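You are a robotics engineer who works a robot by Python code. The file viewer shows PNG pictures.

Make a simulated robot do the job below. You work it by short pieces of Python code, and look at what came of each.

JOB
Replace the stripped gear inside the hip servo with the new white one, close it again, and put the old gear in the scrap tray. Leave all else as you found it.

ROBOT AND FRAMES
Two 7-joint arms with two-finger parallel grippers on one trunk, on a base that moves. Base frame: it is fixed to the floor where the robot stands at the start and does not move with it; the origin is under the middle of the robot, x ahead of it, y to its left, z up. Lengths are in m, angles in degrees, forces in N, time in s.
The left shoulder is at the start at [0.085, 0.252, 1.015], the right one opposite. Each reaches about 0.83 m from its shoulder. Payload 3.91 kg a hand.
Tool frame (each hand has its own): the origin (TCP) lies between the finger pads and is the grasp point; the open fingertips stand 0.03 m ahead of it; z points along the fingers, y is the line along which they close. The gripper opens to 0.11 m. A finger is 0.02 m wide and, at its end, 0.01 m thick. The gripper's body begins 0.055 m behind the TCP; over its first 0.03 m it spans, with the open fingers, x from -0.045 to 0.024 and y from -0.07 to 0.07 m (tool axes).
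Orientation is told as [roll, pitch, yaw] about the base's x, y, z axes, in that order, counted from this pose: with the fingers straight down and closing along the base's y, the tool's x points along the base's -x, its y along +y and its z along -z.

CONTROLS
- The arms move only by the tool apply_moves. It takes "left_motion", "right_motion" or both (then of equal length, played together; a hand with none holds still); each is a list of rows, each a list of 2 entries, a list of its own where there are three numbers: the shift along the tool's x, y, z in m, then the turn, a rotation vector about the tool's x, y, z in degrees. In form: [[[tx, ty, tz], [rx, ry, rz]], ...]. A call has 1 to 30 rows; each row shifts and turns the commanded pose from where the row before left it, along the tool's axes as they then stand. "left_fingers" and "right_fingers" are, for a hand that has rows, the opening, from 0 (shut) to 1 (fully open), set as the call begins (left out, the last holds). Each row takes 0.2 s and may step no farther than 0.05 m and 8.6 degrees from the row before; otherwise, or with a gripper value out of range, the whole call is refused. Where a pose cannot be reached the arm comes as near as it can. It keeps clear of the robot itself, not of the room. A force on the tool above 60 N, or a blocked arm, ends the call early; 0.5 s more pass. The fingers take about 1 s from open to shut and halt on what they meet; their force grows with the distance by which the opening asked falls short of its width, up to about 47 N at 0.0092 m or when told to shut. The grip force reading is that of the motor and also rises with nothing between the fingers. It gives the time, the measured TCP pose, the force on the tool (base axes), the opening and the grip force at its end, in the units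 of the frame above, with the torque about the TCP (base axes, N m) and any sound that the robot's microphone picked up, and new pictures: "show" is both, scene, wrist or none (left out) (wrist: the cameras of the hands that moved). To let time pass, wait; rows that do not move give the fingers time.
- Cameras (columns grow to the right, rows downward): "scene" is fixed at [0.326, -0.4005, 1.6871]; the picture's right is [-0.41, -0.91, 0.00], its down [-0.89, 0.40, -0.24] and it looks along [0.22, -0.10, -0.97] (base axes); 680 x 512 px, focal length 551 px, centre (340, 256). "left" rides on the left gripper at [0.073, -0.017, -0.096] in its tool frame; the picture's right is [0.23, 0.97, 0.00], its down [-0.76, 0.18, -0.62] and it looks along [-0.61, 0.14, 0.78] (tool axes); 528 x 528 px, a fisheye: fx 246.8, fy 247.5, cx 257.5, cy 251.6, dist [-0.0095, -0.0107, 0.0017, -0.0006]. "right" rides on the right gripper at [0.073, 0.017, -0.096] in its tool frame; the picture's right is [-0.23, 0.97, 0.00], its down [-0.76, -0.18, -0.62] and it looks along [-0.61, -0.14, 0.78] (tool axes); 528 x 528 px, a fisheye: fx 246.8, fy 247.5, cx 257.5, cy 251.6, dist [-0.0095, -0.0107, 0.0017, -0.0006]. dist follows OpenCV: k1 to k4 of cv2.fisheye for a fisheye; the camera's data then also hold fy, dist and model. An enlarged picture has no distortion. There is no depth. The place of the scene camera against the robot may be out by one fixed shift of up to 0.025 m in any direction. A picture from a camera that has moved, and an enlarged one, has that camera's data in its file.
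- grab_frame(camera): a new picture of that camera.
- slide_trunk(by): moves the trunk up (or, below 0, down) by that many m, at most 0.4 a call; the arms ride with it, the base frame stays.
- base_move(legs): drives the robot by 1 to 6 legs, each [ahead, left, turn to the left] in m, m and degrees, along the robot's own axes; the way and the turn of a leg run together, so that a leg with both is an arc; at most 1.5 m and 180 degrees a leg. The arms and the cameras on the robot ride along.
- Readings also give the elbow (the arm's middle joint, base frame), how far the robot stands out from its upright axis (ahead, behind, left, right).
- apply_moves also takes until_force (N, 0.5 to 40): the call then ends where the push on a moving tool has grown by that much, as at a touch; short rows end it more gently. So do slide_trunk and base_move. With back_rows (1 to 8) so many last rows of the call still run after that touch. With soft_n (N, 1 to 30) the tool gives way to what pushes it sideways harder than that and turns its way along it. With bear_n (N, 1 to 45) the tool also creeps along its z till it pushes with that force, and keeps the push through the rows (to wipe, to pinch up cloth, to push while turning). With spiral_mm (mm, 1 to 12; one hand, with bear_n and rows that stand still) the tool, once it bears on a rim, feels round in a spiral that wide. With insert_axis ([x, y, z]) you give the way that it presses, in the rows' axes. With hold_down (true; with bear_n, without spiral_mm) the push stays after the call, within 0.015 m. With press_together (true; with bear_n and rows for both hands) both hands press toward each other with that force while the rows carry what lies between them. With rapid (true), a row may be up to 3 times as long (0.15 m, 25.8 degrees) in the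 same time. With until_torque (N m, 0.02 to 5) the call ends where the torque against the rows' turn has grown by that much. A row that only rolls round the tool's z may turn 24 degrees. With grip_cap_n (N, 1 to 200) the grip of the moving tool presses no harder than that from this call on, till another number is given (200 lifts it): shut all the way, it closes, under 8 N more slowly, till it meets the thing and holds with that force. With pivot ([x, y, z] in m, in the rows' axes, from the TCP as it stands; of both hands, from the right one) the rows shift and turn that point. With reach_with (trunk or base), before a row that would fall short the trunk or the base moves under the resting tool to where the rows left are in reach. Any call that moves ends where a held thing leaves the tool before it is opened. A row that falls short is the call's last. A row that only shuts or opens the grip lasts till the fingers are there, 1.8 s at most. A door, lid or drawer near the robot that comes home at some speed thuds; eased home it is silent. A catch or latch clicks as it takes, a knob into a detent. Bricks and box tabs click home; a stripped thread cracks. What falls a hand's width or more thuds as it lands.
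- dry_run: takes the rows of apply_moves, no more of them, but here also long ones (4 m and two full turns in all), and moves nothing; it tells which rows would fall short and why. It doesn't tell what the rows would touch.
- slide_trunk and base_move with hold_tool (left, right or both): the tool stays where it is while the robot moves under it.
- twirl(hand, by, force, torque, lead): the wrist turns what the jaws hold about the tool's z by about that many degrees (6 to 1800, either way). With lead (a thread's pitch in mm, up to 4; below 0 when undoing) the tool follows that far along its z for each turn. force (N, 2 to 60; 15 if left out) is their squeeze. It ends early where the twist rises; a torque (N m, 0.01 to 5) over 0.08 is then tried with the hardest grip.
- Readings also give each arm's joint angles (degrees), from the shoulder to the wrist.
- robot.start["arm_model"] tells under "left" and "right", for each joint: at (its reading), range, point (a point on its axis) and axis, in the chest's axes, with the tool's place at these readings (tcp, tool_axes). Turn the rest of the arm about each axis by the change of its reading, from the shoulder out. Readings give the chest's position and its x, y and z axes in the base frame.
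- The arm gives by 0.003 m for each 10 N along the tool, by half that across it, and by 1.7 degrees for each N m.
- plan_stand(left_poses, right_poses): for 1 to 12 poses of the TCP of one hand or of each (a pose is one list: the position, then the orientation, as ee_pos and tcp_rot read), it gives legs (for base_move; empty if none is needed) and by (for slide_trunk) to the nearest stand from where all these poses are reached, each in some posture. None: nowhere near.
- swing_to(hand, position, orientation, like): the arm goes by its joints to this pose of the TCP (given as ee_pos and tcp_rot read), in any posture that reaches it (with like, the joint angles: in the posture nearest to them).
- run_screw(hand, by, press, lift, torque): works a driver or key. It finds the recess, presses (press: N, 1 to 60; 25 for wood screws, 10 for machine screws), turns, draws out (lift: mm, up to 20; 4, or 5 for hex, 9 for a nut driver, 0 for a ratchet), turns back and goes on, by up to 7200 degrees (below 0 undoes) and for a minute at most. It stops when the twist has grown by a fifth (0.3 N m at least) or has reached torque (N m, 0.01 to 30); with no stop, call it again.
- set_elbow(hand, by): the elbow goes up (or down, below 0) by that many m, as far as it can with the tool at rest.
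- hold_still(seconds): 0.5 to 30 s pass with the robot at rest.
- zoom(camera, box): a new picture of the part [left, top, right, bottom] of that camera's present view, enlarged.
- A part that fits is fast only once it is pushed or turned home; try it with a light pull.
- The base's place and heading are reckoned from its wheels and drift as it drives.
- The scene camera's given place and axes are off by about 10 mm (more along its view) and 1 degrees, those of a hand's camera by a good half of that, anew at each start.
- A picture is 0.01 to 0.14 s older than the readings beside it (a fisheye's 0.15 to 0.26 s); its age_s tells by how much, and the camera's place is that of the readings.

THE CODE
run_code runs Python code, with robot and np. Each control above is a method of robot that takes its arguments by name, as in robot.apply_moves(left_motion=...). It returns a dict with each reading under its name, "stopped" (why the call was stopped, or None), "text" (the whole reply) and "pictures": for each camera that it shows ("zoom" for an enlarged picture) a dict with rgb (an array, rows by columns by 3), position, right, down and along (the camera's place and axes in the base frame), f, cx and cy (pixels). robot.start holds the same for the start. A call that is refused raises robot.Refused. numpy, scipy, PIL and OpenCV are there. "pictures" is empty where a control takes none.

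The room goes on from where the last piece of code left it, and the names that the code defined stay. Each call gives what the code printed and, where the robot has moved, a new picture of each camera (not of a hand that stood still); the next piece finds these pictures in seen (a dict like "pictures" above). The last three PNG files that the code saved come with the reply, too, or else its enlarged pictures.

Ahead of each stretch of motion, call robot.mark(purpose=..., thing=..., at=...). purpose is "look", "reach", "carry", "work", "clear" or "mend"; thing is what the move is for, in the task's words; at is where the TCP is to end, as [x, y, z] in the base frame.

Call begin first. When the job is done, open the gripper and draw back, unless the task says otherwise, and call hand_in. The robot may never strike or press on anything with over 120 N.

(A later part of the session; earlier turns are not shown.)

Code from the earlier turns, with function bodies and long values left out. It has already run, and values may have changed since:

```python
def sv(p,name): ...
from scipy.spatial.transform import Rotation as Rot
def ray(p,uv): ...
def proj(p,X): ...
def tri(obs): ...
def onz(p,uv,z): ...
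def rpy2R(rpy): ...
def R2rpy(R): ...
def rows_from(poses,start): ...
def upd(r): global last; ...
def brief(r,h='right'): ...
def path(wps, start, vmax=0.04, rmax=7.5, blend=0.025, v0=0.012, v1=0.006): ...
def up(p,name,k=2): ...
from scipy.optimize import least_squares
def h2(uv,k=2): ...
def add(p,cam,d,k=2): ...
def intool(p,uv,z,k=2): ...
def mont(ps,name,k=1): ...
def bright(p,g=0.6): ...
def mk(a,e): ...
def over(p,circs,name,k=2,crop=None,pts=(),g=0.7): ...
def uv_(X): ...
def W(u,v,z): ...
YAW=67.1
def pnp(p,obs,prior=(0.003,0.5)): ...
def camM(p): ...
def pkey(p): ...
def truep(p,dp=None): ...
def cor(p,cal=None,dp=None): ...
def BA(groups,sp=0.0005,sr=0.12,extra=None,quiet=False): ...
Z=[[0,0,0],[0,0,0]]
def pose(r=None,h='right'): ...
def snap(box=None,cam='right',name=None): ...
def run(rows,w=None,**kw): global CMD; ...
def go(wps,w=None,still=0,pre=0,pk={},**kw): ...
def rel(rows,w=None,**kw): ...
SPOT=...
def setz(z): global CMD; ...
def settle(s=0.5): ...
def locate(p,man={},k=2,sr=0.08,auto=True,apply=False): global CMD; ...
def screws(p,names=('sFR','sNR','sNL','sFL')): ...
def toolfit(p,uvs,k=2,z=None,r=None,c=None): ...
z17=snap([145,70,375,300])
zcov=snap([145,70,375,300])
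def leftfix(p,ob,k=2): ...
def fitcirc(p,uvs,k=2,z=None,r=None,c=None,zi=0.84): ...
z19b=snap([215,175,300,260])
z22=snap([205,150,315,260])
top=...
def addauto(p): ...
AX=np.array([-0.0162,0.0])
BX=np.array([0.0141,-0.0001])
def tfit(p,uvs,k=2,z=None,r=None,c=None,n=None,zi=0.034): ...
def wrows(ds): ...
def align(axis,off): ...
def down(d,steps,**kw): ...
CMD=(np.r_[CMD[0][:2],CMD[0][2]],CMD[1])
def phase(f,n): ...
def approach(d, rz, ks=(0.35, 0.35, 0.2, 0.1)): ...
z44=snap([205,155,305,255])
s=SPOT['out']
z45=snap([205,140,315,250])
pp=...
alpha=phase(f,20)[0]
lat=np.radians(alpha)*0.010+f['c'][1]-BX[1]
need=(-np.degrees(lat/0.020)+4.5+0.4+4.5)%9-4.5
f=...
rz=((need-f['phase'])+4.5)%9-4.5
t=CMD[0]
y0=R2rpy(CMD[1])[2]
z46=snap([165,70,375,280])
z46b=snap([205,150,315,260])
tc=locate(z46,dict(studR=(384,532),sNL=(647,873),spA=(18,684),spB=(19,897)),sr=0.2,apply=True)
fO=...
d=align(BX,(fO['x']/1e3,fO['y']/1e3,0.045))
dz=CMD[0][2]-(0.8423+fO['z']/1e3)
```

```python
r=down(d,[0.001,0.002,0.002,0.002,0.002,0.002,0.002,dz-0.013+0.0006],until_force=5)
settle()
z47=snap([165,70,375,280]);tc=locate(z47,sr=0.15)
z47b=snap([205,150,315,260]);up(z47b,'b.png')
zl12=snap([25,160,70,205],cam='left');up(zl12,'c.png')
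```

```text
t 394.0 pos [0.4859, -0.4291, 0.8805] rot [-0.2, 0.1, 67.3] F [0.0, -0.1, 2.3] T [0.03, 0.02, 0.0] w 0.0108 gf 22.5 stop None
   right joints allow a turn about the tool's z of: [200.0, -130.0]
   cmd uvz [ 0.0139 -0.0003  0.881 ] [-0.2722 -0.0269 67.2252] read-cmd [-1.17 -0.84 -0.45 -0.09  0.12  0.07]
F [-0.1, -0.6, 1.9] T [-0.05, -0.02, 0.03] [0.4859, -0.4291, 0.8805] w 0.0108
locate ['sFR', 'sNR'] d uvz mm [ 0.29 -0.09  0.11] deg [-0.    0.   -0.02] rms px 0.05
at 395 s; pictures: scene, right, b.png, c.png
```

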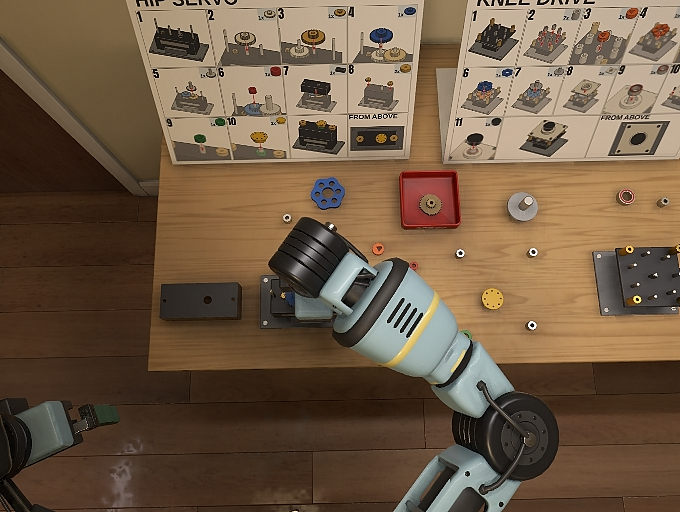

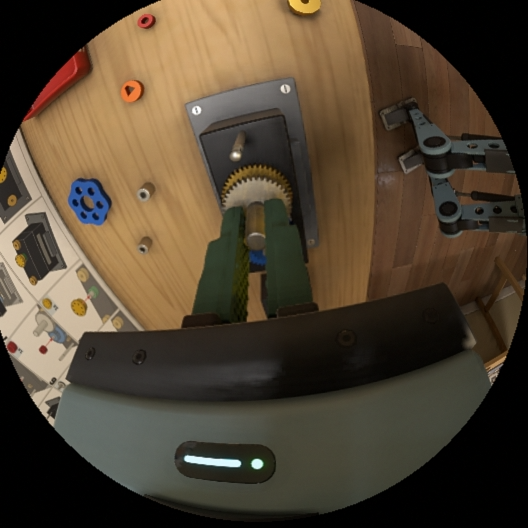

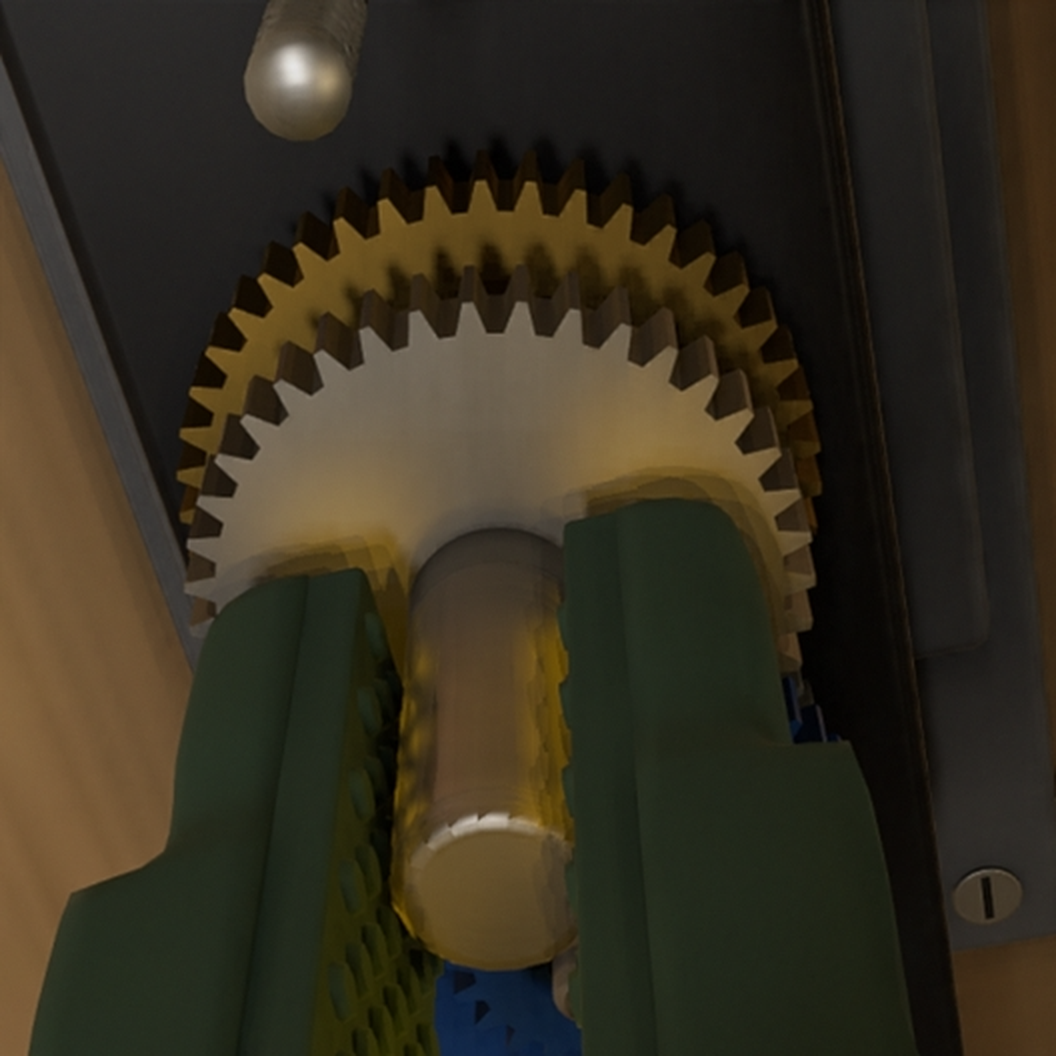

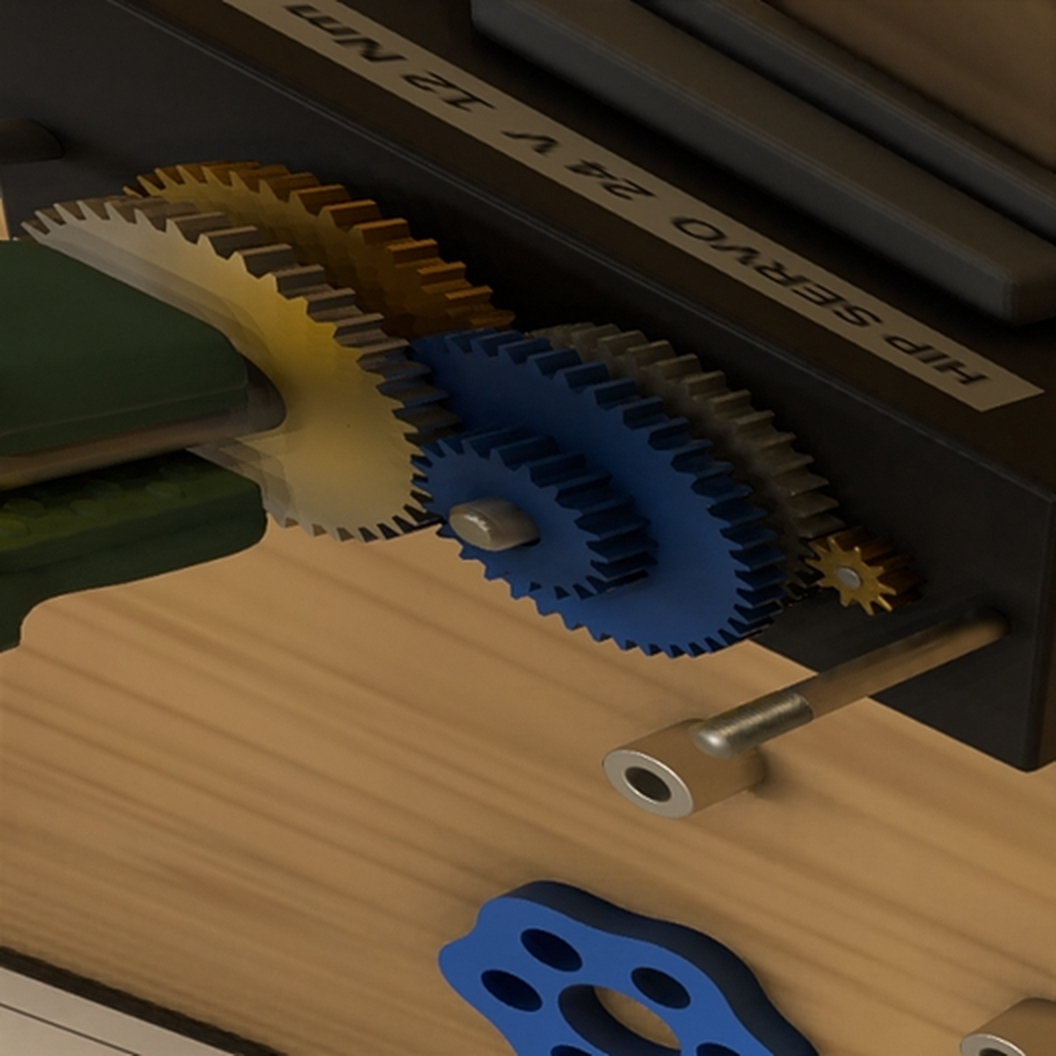

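```python
robot.mark(purpose='clear',thing='output gear',at=list(W(*BX,0.92)))
r=rel([Z],w=0.026,grip_cap_n=200)
s=SPOT['spacer']
robot.mark(purpose='reach',thing='red spacer',at=list(W(*s,0.7915)))
t=CMD[0]
r=go([(np.r_[t[:2],0.925],YAW),(W(0.11,0.035,0.92),YAW),(W(*s,0.87),YAW),(W(s[0],s[1],0.804),YAW)],pk=dict(blend=0.016,vmax=0.045,v0=0.008,v1=0.004),still=3)
z48=snap([215,165,300,250]);up(z48,'a.png')
zs15=snap([275,270,345,322],cam='scene',name='c.png')
```

```text
t 395.1 pos [0.4858, -0.429, 0.8804] rot [-0.2, 0.1, 67.3] F [0.5, 1.0, 0.1] T [0.0, 0.01, 0.01] w 0.0258 gf 0.0 stop None
   right joints allow a turn about the tool's z of: [200.0, -130.0]
   cmd uvz [ 0.0139 -0.0003  0.881 ] [-0.2722 -0.0269 67.2252] read-cmd [-1.27 -0.74 -0.55 -0.09  0.12  0.07]
t 397.8 pos [0.4753, -0.5986, 0.8033] rot [0.2, 0.0, 67.2] F [-0.2, -0.6, 0.1] T [0.02, 0.02, 0.02] w 0.0258 gf 0.2 stop None
   right joints allow a turn about the tool's z of: [230.0, -100.0]
   cmd uvz [0.175 0.055 0.804] [ 0.   0.  67.1] read-cmd [-0.03 -0.45 -0.7   0.08  0.18  0.1 ]
at 398 s; pictures: scene, right, a.png, c.png
```

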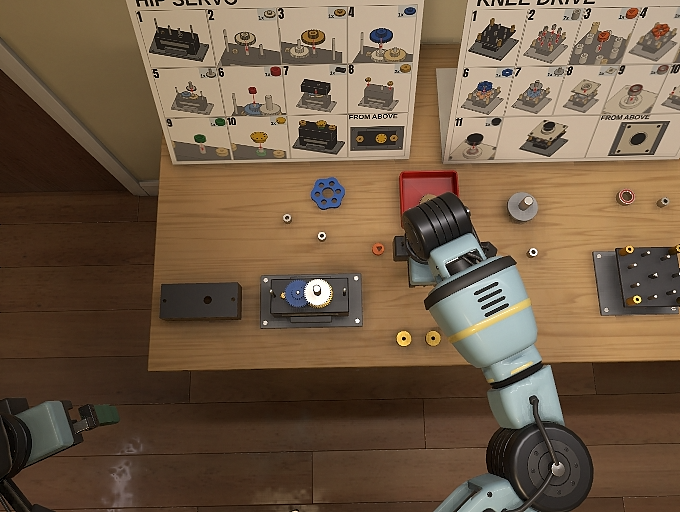

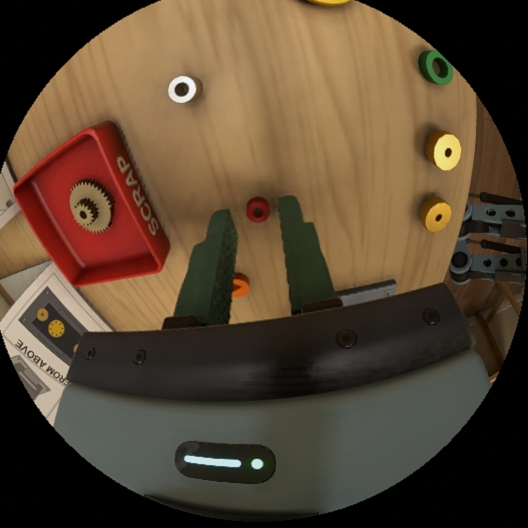

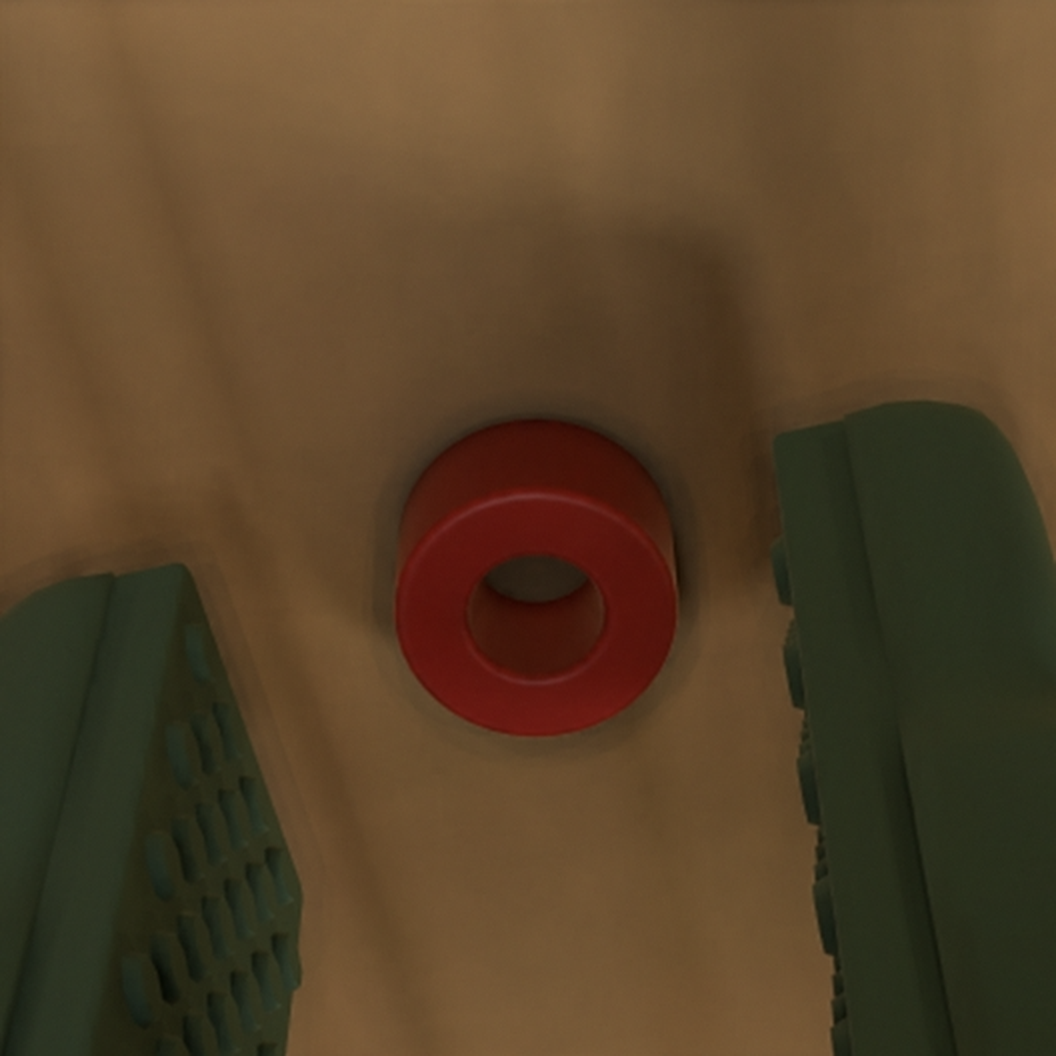

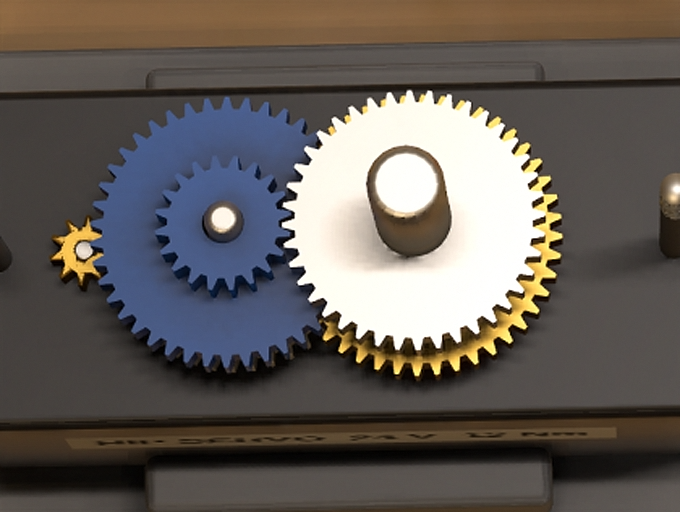

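```python
hole=[(467,619),(537,684),(607,618),(538,552),(487,573),(587,572),(487,665),(588,665)]
print(tfit(z48,hole,z=0.038),tfit(z48,[(396,612),(535,737),(678,612),(537,490),(437,527),(637,527),(436,700),(636,700)],z=0.038))
print('orig',tfit(z19b,[(445,608),(520,676),(596,608),(520,542),(467,562),(574,562),(467,656),(574,656)],z=0.0253))
f=tfit(z48,hole,z=0.038)
r=approach((f['x']/1e3,f['y']/1e3+0.0001,0.0122),0)
r=rel([Z,Z,Z],w=0,grip_cap_n=18);print(r.get('right_mean force'))
robot.mark(purpose='carry',thing='red spacer onto the left pin',at=list(W(*AX,0.8755)))
t=CMD[0]
r=go([(np.r_[t[:2],0.875],YAW),(W(0.10,0.03,0.925),YAW),(W(*AX,0.925),YAW),(W(*AX,0.885),YAW)],pk=dict(blend=0.014,vmax=0.04,v0=0.005,v1=0.003),still=3)
z49=snap([165,60,375,270]);tc=locate(z49,sr=0.15);up(z49,'b.png')
z49b=snap([215,175,300,260]);up(z49b,'c.png')
```

```text
{'x': -1.47, 'y': 0.29, 'z': 38.0, 'r': 3.63, 'rms': 0.089} {'x': -1.33, 'y': 0.29, 'z': 38.0, 'r': 7.01, 'rms': 0.019}
orig {'x': -0.06, 'y': -0.17, 'z': 25.3, 'r': 3.53, 'rms': 0.053}
t 398.9 pos [0.475, -0.597, 0.7921] rot [0.2, 0.0, 67.2] F [1.2, 0.2, -0.7] T [0.0, -0.01, 0.01] w 0.0258 gf 0.1 stop None
   right joints allow a turn about the tool's z of: [230.0, -100.0]
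   cmd uvz [0.1735 0.0546 0.7918] [ 0.   0.  67.1] read-cmd [-0.54 -0.36  0.3   0.08  0.18  0.1 ]
t 400.5 pos [0.4751, -0.597, 0.792] rot [0.2, 0.0, 67.2] F [-0.5, -0.1, 0.0] T [-0.01, 0.0, 0.0] w 0.0132 gf 15.7 stop None
   right joints allow a turn about the tool's z of: [230.0, -100.0]
   cmd uvz [0.1735 0.0546 0.7918] [ 0.   0.  67.1] read-cmd [-0.44 -0.36  0.2   0.08  0.18  0.1 ]
[-0.24, 0.04, 0.21]
t 403.6 pos [0.4991, -0.4002, 0.8848] rot [0.2, 0.0, 67.2] F [0.7, 0.4, 0.3] T [-0.02, -0.01, 0.04] w 0.0132 gf 15.7 stop None
   right joints allow a turn about the tool's z of: [200.0, -140.0]
   cmd uvz [-0.0162 -0.      0.885 ] [ 0.   0.  67.1] read-cmd [ 0.04  0.42 -0.2   0.08  0.18  0.1 ]
locate ['sFR', 'sNR'] d uvz mm [-0.91 -0.4  -0.17] deg [0.01 0.   0.05] rms px 0.07
at 404 s; pictures: scene, right, b.png, c.png
```

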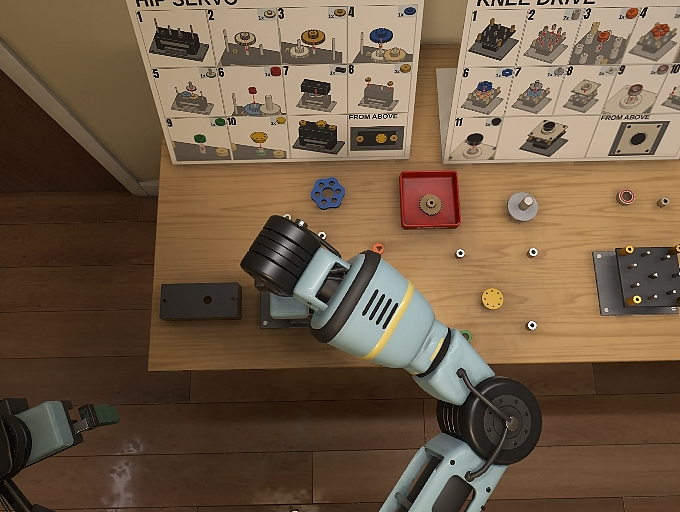

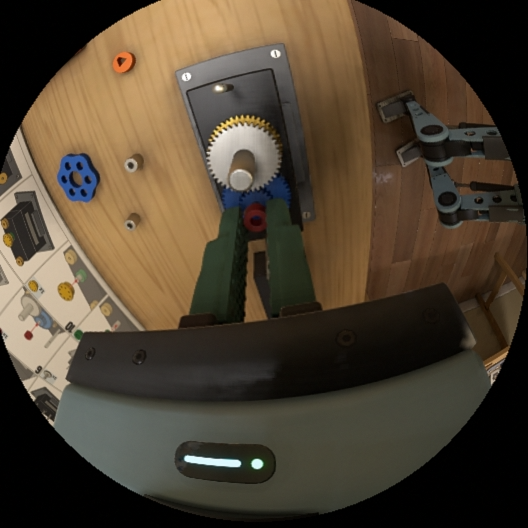

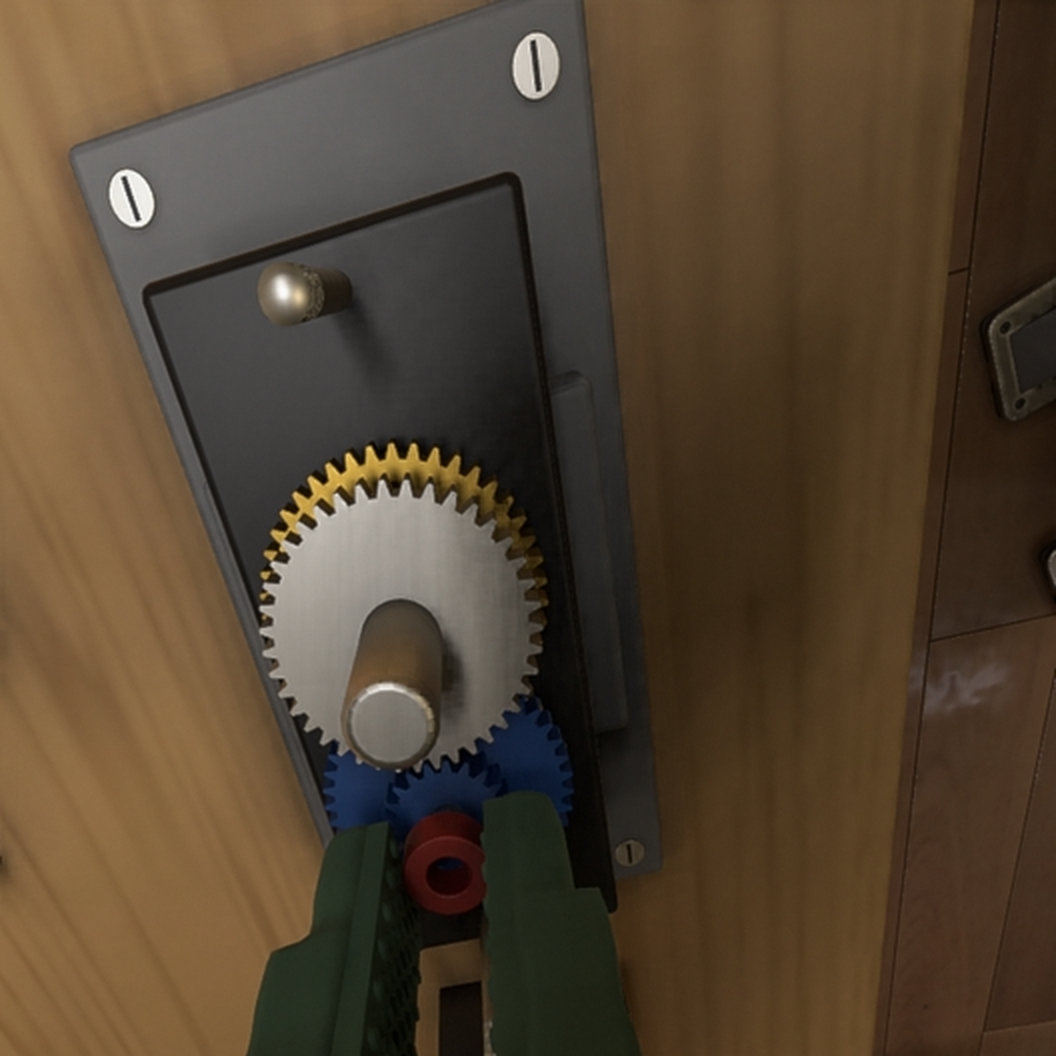

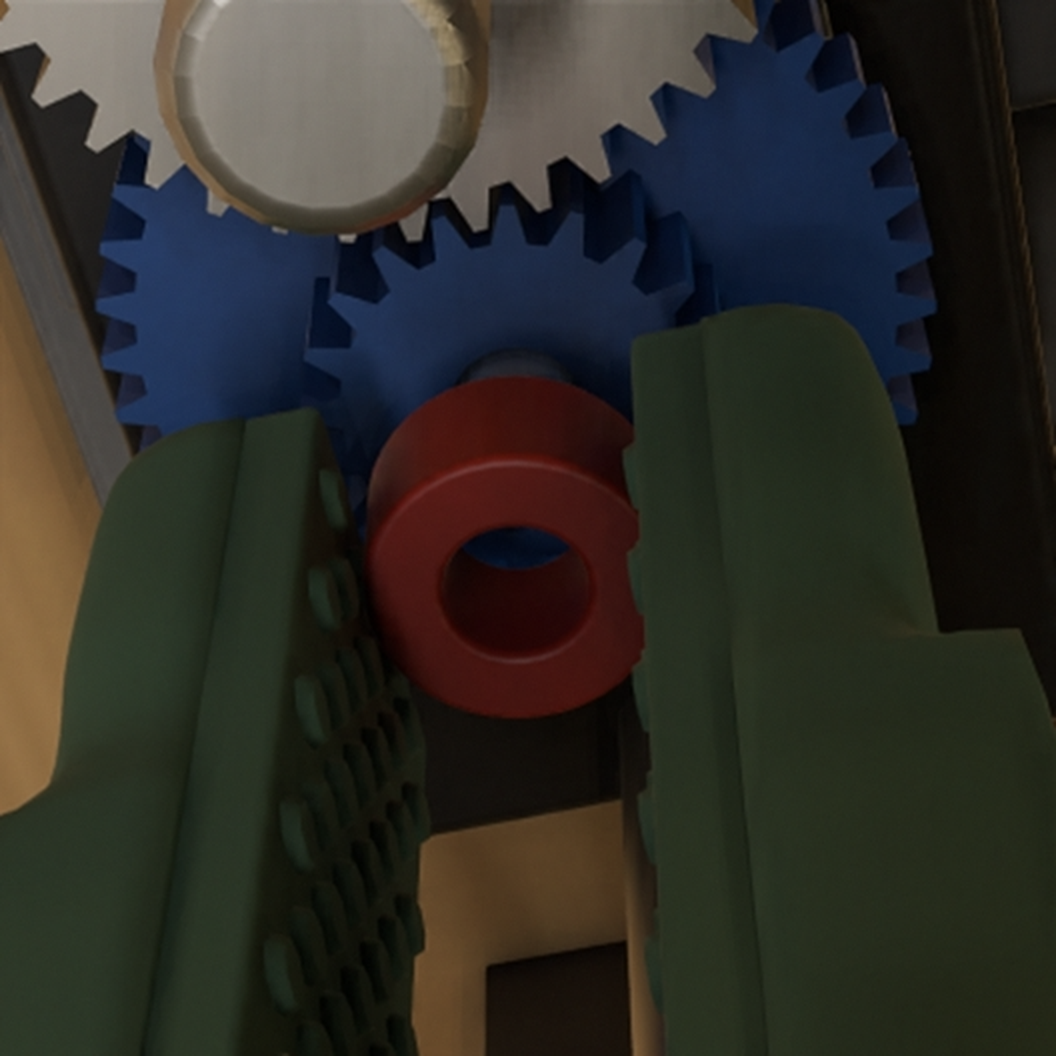

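```python
tc=locate(z49,dict(studR=(285,293),sNL=(629,854)),sr=0.2,apply=True);z49b['tcp']=tc
print(uv_(CMD[0]),R2rpy(CMD[1]),'shaft',uv_(onz(cor(z49,dp={}),h2((389,724)),0.8738)))
f=tfit(z49b,[(441,592),(516,660),(592,592),(516,526),(463,546),(570,546),(463,640),(570,640)],z=0.0258);print(f)
d=align(AX,(f['x']/1e3,f['y']/1e3,0.033))
dz=CMD[0][2]-(0.8499+0.0258);print(dz)
r=down(d,[0.001,0.002,0.002,0.002,dz-0.007+0.0005],until_force=5)
settle()
z50b=snap([215,175,300,260]);up(z50b,'b.png')
```

```text
locate ['studR', 'sNL', 'sFR', 'sNR'] d uvz mm [-1.04  0.03 -0.53] deg [0.02 0.25 0.11] rms px 0.18
[-0.0172  0.      0.8845] [ 0.2359  0.0762 67.2118] shaft [ 0.0145 -0.0001  0.8738]
{'x': 0.52, 'y': -0.22, 'z': 25.8, 'r': 3.52, 'rms': 0.048}
part at [-0.0167  0.0001  0.8515] correction uv mm 0.47516701056737903 -0.11900796154278322
0.008772059219179229
t 405.1 pos [0.4982, -0.3997, 0.8757] rot [0.2, 0.0, 67.2] F [-0.7, -0.4, 0.2] T [-0.03, -0.01, -0.02] w 0.0132 gf 15.5 stop None
   right joints allow a turn about the tool's z of: [200.0, -140.0]
   cmd uvz [-0.0168 -0.0001  0.8752] [ 0.2359  0.0762 67.2118] read-cmd [-1.01  0.37  0.5   0.06 -0.06 -0.01]
F [0.4, 0.6, 0.0] T [0.0, 0.01, 0.0] [0.4982, -0.3997, 0.8757] w 0.0132
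at 406 s; pictures: scene, right, b.png
```

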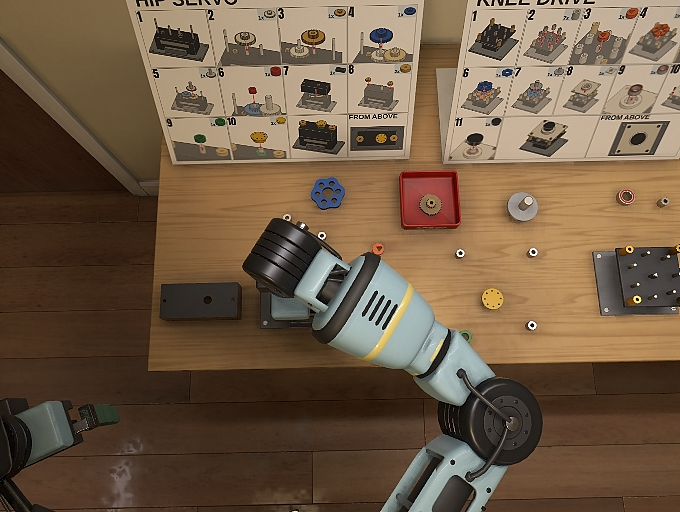

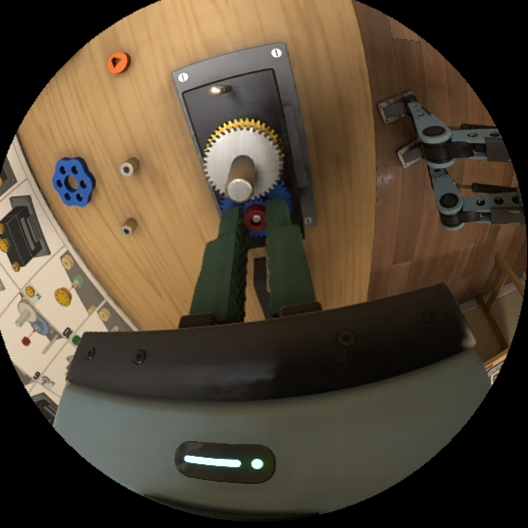

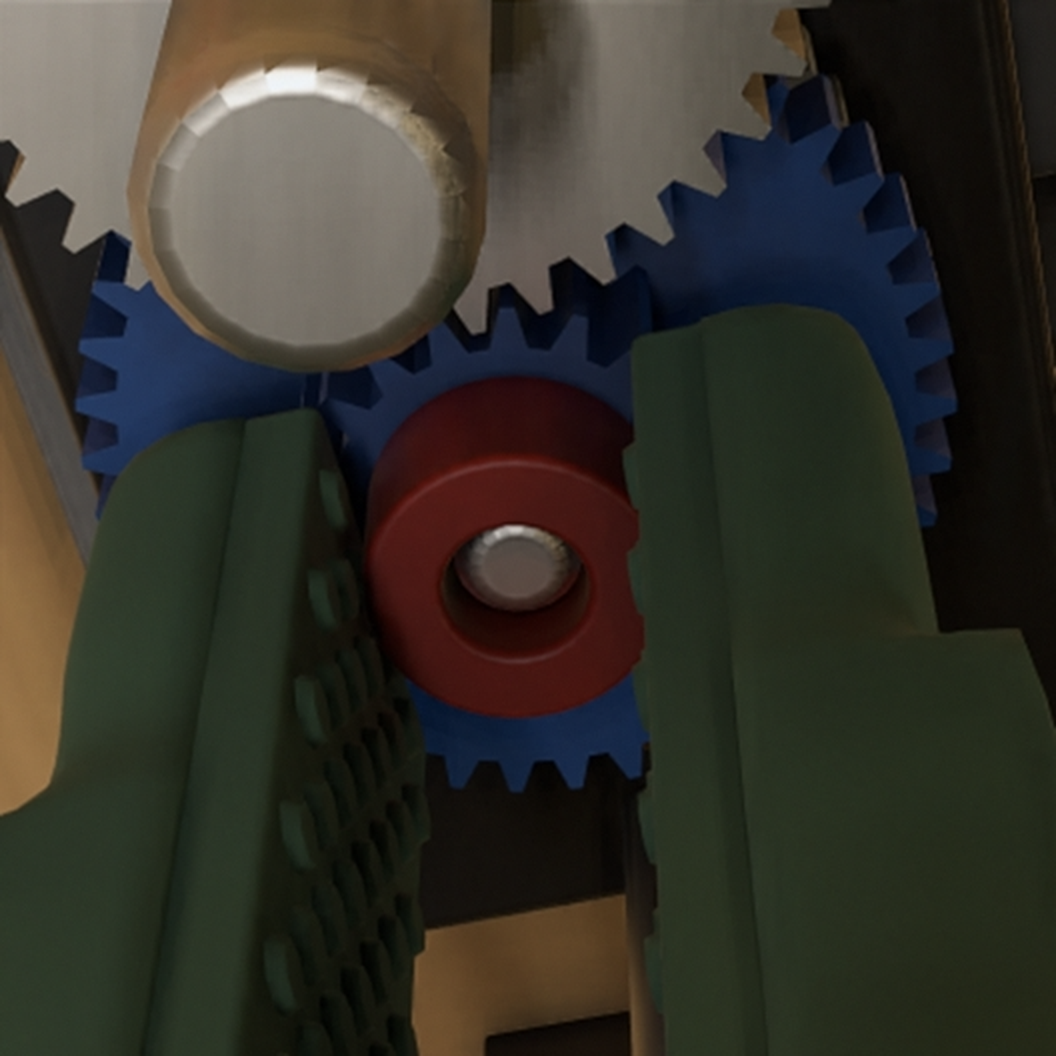

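```python
robot.mark(purpose='clear',thing='red spacer',at=list(W(*AX,0.91)))
r=rel([Z],w=0.022,grip_cap_n=200)
s=SPOT['cover']
robot.mark(purpose='reach',thing='cover',at=list(W(*s,0.8085)))
t=CMD[0]
r=go([(np.r_[t[:2],0.922],YAW),(W(-0.11,0,0.92),YAW),(W(*s,0.885),YAW),(W(s[0],s[1],0.836),YAW)],w=0.072,pk=dict(blend=0.016,vmax=0.045,v0=0.008,v1=0.004),still=3)
z51=snap([145,70,375,300]);up(z51,'a.png');up(zcov,'b.png')
zl13=snap([25,160,70,205],cam='left');up(zl13,'c.png')
```

```text
t 406.1 pos [0.4978, -0.4002, 0.8758] rot [0.2, 0.0, 67.2] F [0.7, 0.2, 0.4] T [0.02, -0.01, 0.01] w 0.0219 gf 0.0 stop None
   right joints allow a turn about the tool's z of: [200.0, -140.0]
   cmd uvz [-0.0168 -0.0001  0.8752] [ 0.2359  0.0762 67.2118] read-cmd [-1.41 -0.13  0.6   0.06 -0.06 -0.01]
t 408.8 pos [0.562, -0.2511, 0.8362] rot [0.1, -0.1, 67.2] F [-0.2, 0.6, 0.1] T [-0.02, -0.01, 0.01] w 0.0723 gf 0.1 stop None
   right joints allow a turn about the tool's z of: [190.0, -150.0]
   cmd uvz [-0.178 -0.     0.836] [ 0.   0.  67.1] read-cmd [-0.02  0.47  0.2   0.13  0.05  0.1 ]
at 409 s; pictures: scene, right, a.png, b.png, c.png
```

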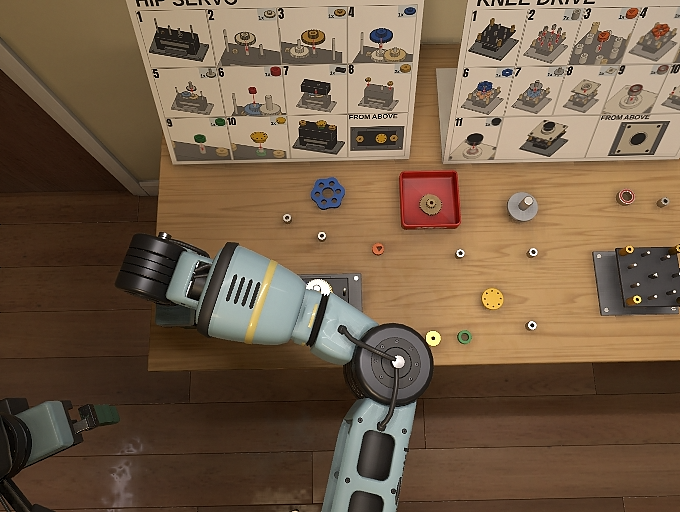

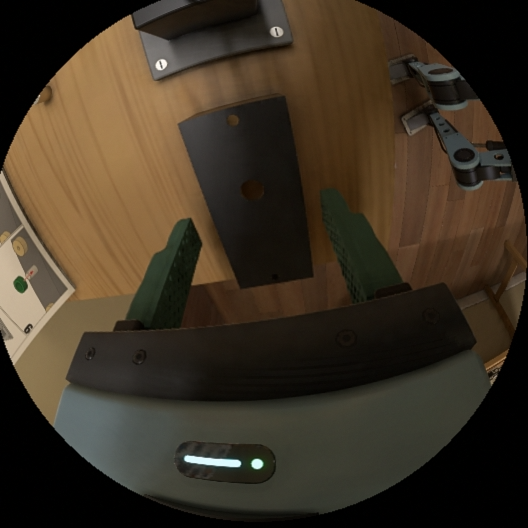

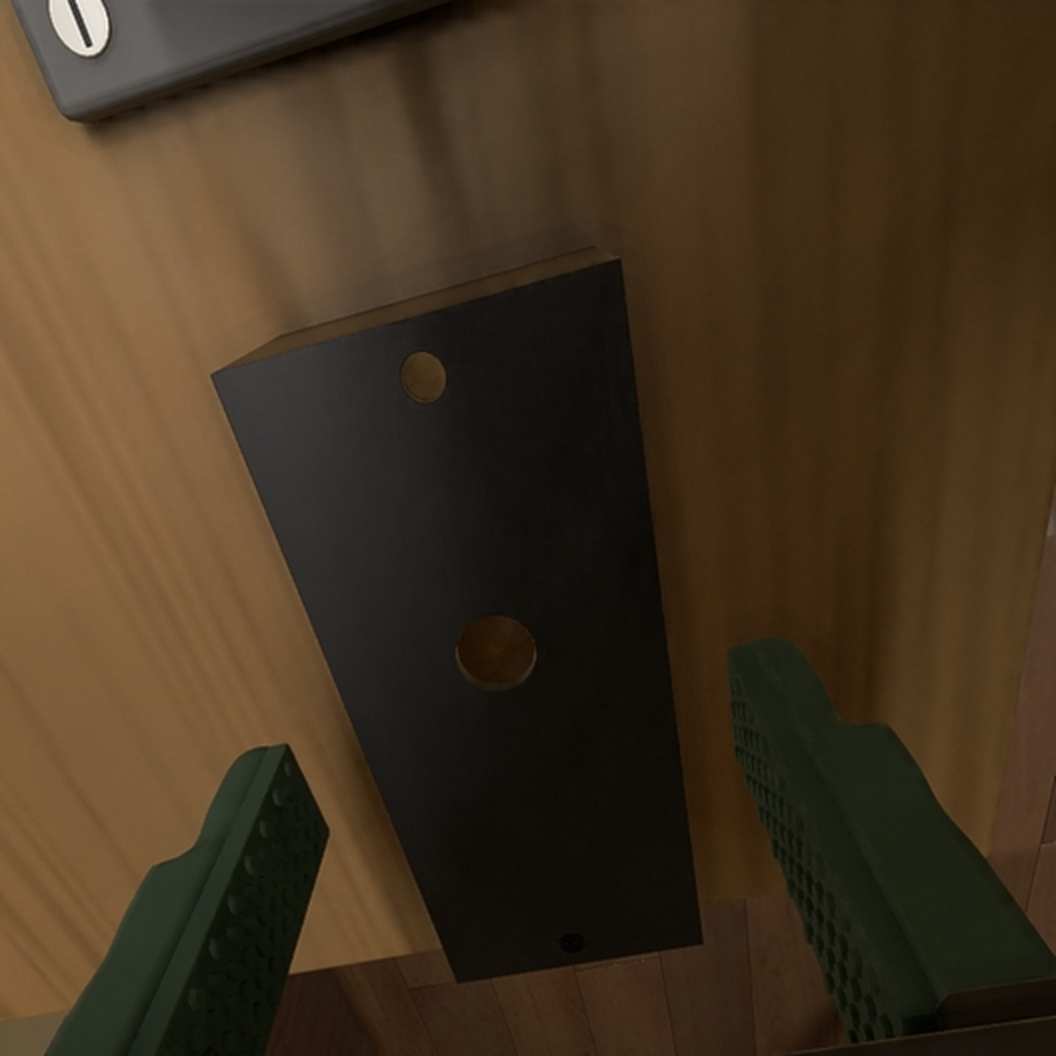

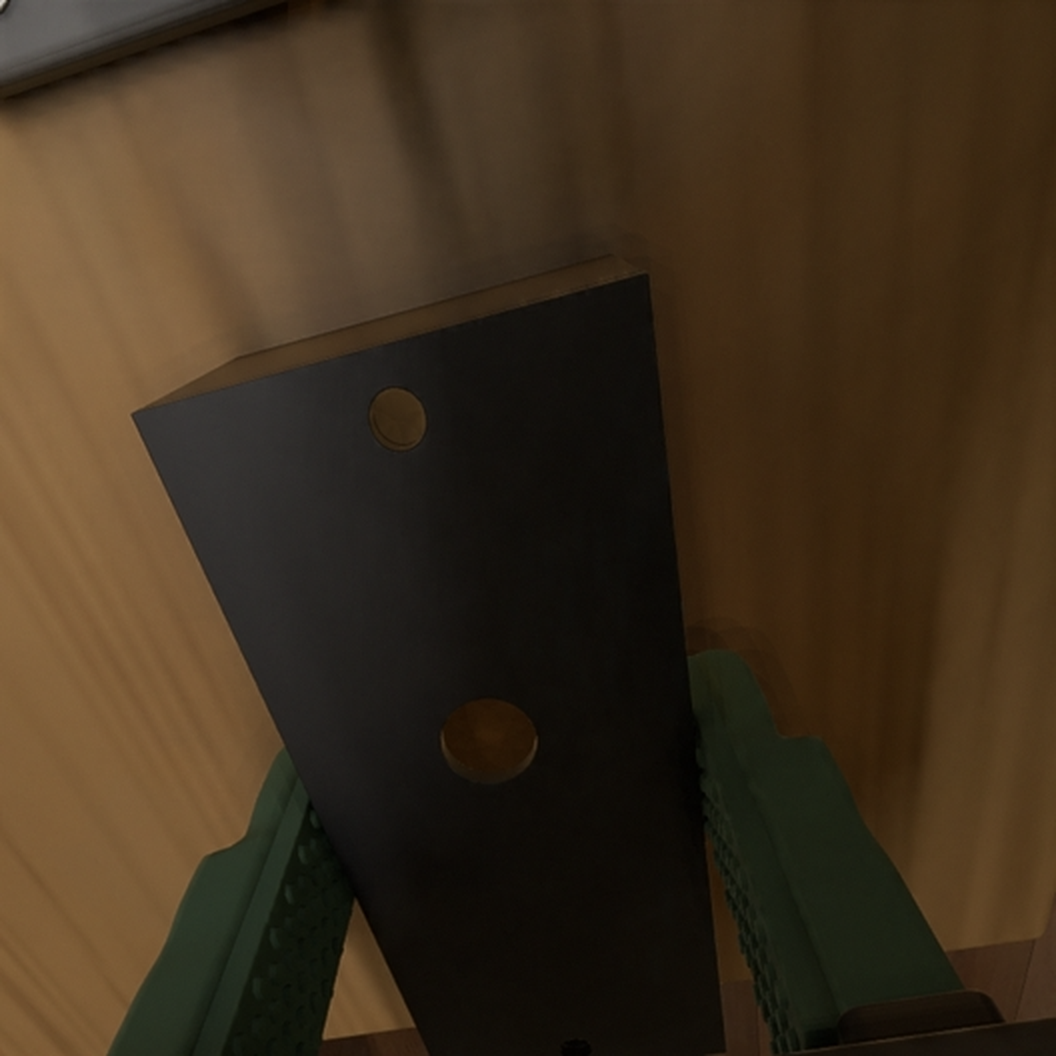

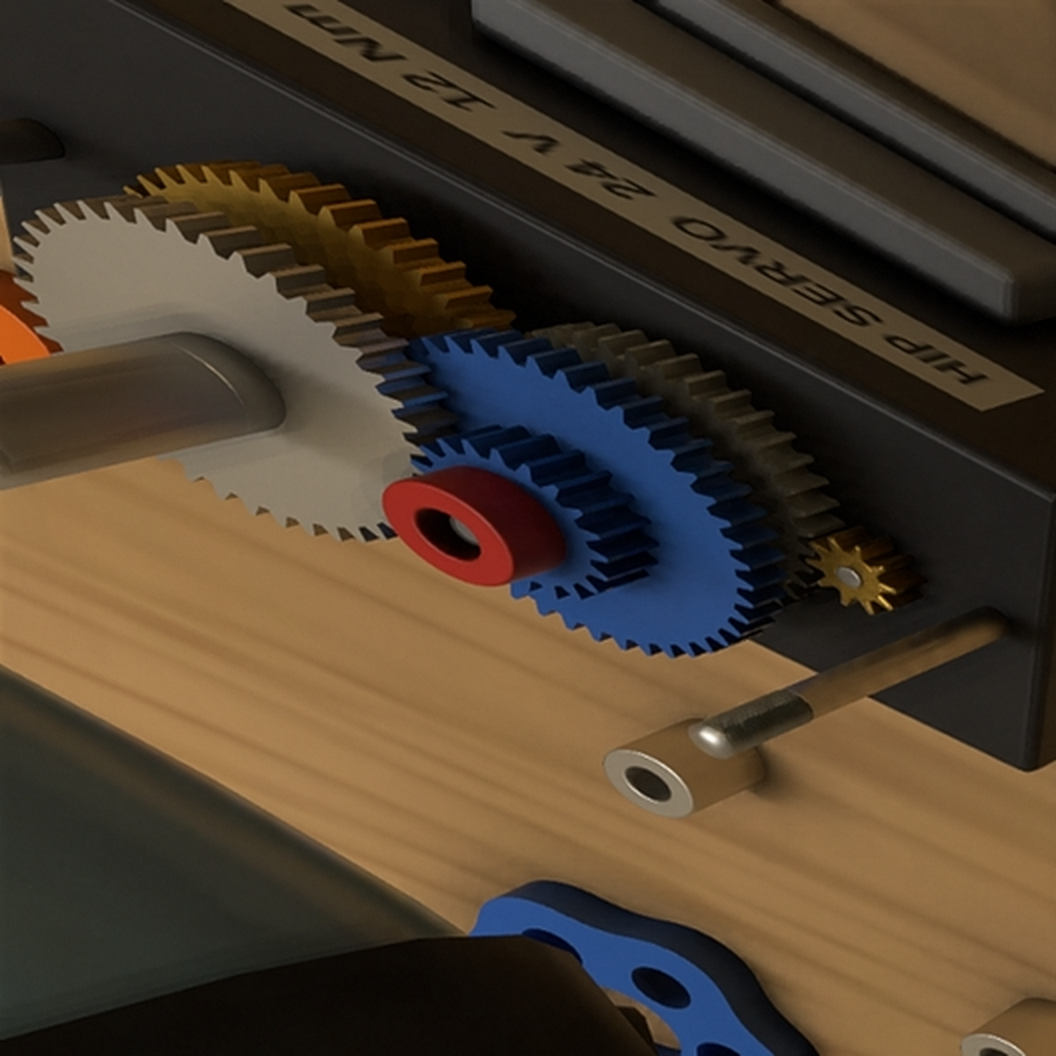

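```python
CM=dict(FR=(0.0624,-0.028,0),NR=(0.0624,0.028,0),FL=(-0.0624,-0.028,0),NL=(-0.0624,0.028,0),hR=(0.0553,0,0),hS=(0.0138,0,0),hL=(-0.0553,0,0),bFR=(0.0624,-0.028,0.040),bNR=(0.0624,0.028,0.040))
def coverfit(p,ob,k=2,st=0.5):
    q=cor(p,dp={});t,R=p['tcp']
    def res(x):
        M=Rot.from_rotvec(x[3:]).as_matrix()
        return np.r_[np.concatenate([proj(q,t+R@(x[:3]+M@np.array(CM[n])))-h2(uv,k) for n,uv in ob.items()])/0.5,x[3:5]/np.radians(st)]
    s=least_squares(res,np.array([0,0,0.02,0,0,0]),x_scale=0.001);print('cover in tool',np.round(s.x[:3]*1000,2),np.round(np.degrees(s.x[3:]),2),'rms',np.sqrt(np.mean(s.fun[:-2]**2))*0.5);return s.x
x0=coverfit(z17,dict(FR=(132,413),NR=(649,273),hR=(398,418),hS=(489,740),bFR=(238,358),bNR=(611,255)))
x=coverfit(z51,dict(FR=(211,374),NR=(622,259),FL=(457,982),NL=(703,944),hR=(424,376),hS=(496,653),hL=(571,942),bFR=(280,336),bNR=(595,246)))
r=approach((x[0],x[1],x[2]-0.010),np.degrees(x[5]) if abs(np.degrees(x[5]))>0.5 else 0,ks=(0.25,0.35,0.25,0.1,0.05))
r=rel([Z,Z,Z],w=0,grip_cap_n=28)
robot.mark(purpose='carry',thing='cover onto the servo',at=list(W(0,0,0.864)))
t=CMD[0]
r=go([(np.r_[t[:2],0.94],YAW),(W(0,0,0.945),YAW),(W(0,0,0.929),YAW)],pk=dict(blend=0.022,vmax=0.04,v0=0.005,v1=0.003),still=3)
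z52=snap([145,70,375,300]);tc=locate(z52,sr=0.15);up(z52,'b.png')
zl14=snap([15,140,85,210],cam='left');up(zl14,'c.png')
```

```text
cover in tool [-0.46 -0.2  10.02] [-0.35 -0.27  0.65] rms 0.7514828207809671
cover in tool [-0.68  0.32 38.58] [ 0.05 -0.09  0.36] rms 0.4999700044874897
t 410.1 pos [0.5608, -0.2524, 0.8081] rot [0.1, 0.0, 67.2] F [-0.3, 0.2, -0.6] T [0.02, -0.01, 0.01] w 0.0723 gf 0.0 stop None
   right joints allow a turn about the tool's z of: [190.0, -150.0]
   cmd uvz [-0.1787 -0.0003  0.8074] [ 0.   0.  67.1] read-cmd [-1.2  -1.58  0.68  0.04  0.09  0.1 ]
t 411.6 pos [0.5608, -0.2525, 0.808] rot [0.0, -0.1, 67.3] F [0.6, -1.0, 0.4] T [0.02, 0.04, 0.02] w 0.0556 gf 26.7 stop None
   right joints allow a turn about the tool's z of: [190.0, -150.0]
   cmd uvz [-0.1787 -0.0003  0.8074] [ 0.   0.  67.1] read-cmd [-1.2  -1.68  0.58  0.09 -0.04  0.2 ]
t 414.7 pos [0.4914, -0.4153, 0.9297] rot [0.0, -0.1, 67.3] F [-0.4, 0.1, -1.5] T [0.01, 0.03, -0.04] w 0.0556 gf 27.0 stop None
   right joints allow a turn about the tool's z of: [200.0, -130.0]
   cmd uvz [0.    0.    0.929] [ 0.   0.  67.1] read-cmd [-1.36  0.24  0.7   0.09 -0.04  0.2 ]
locate ['sFR', 'sNR'] d uvz mm [ 1.16 -0.08  0.61] deg [-0.01  0.    0.01] rms px 0.04
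at 415 s; pictures: scene, right, b.png, c.png
```

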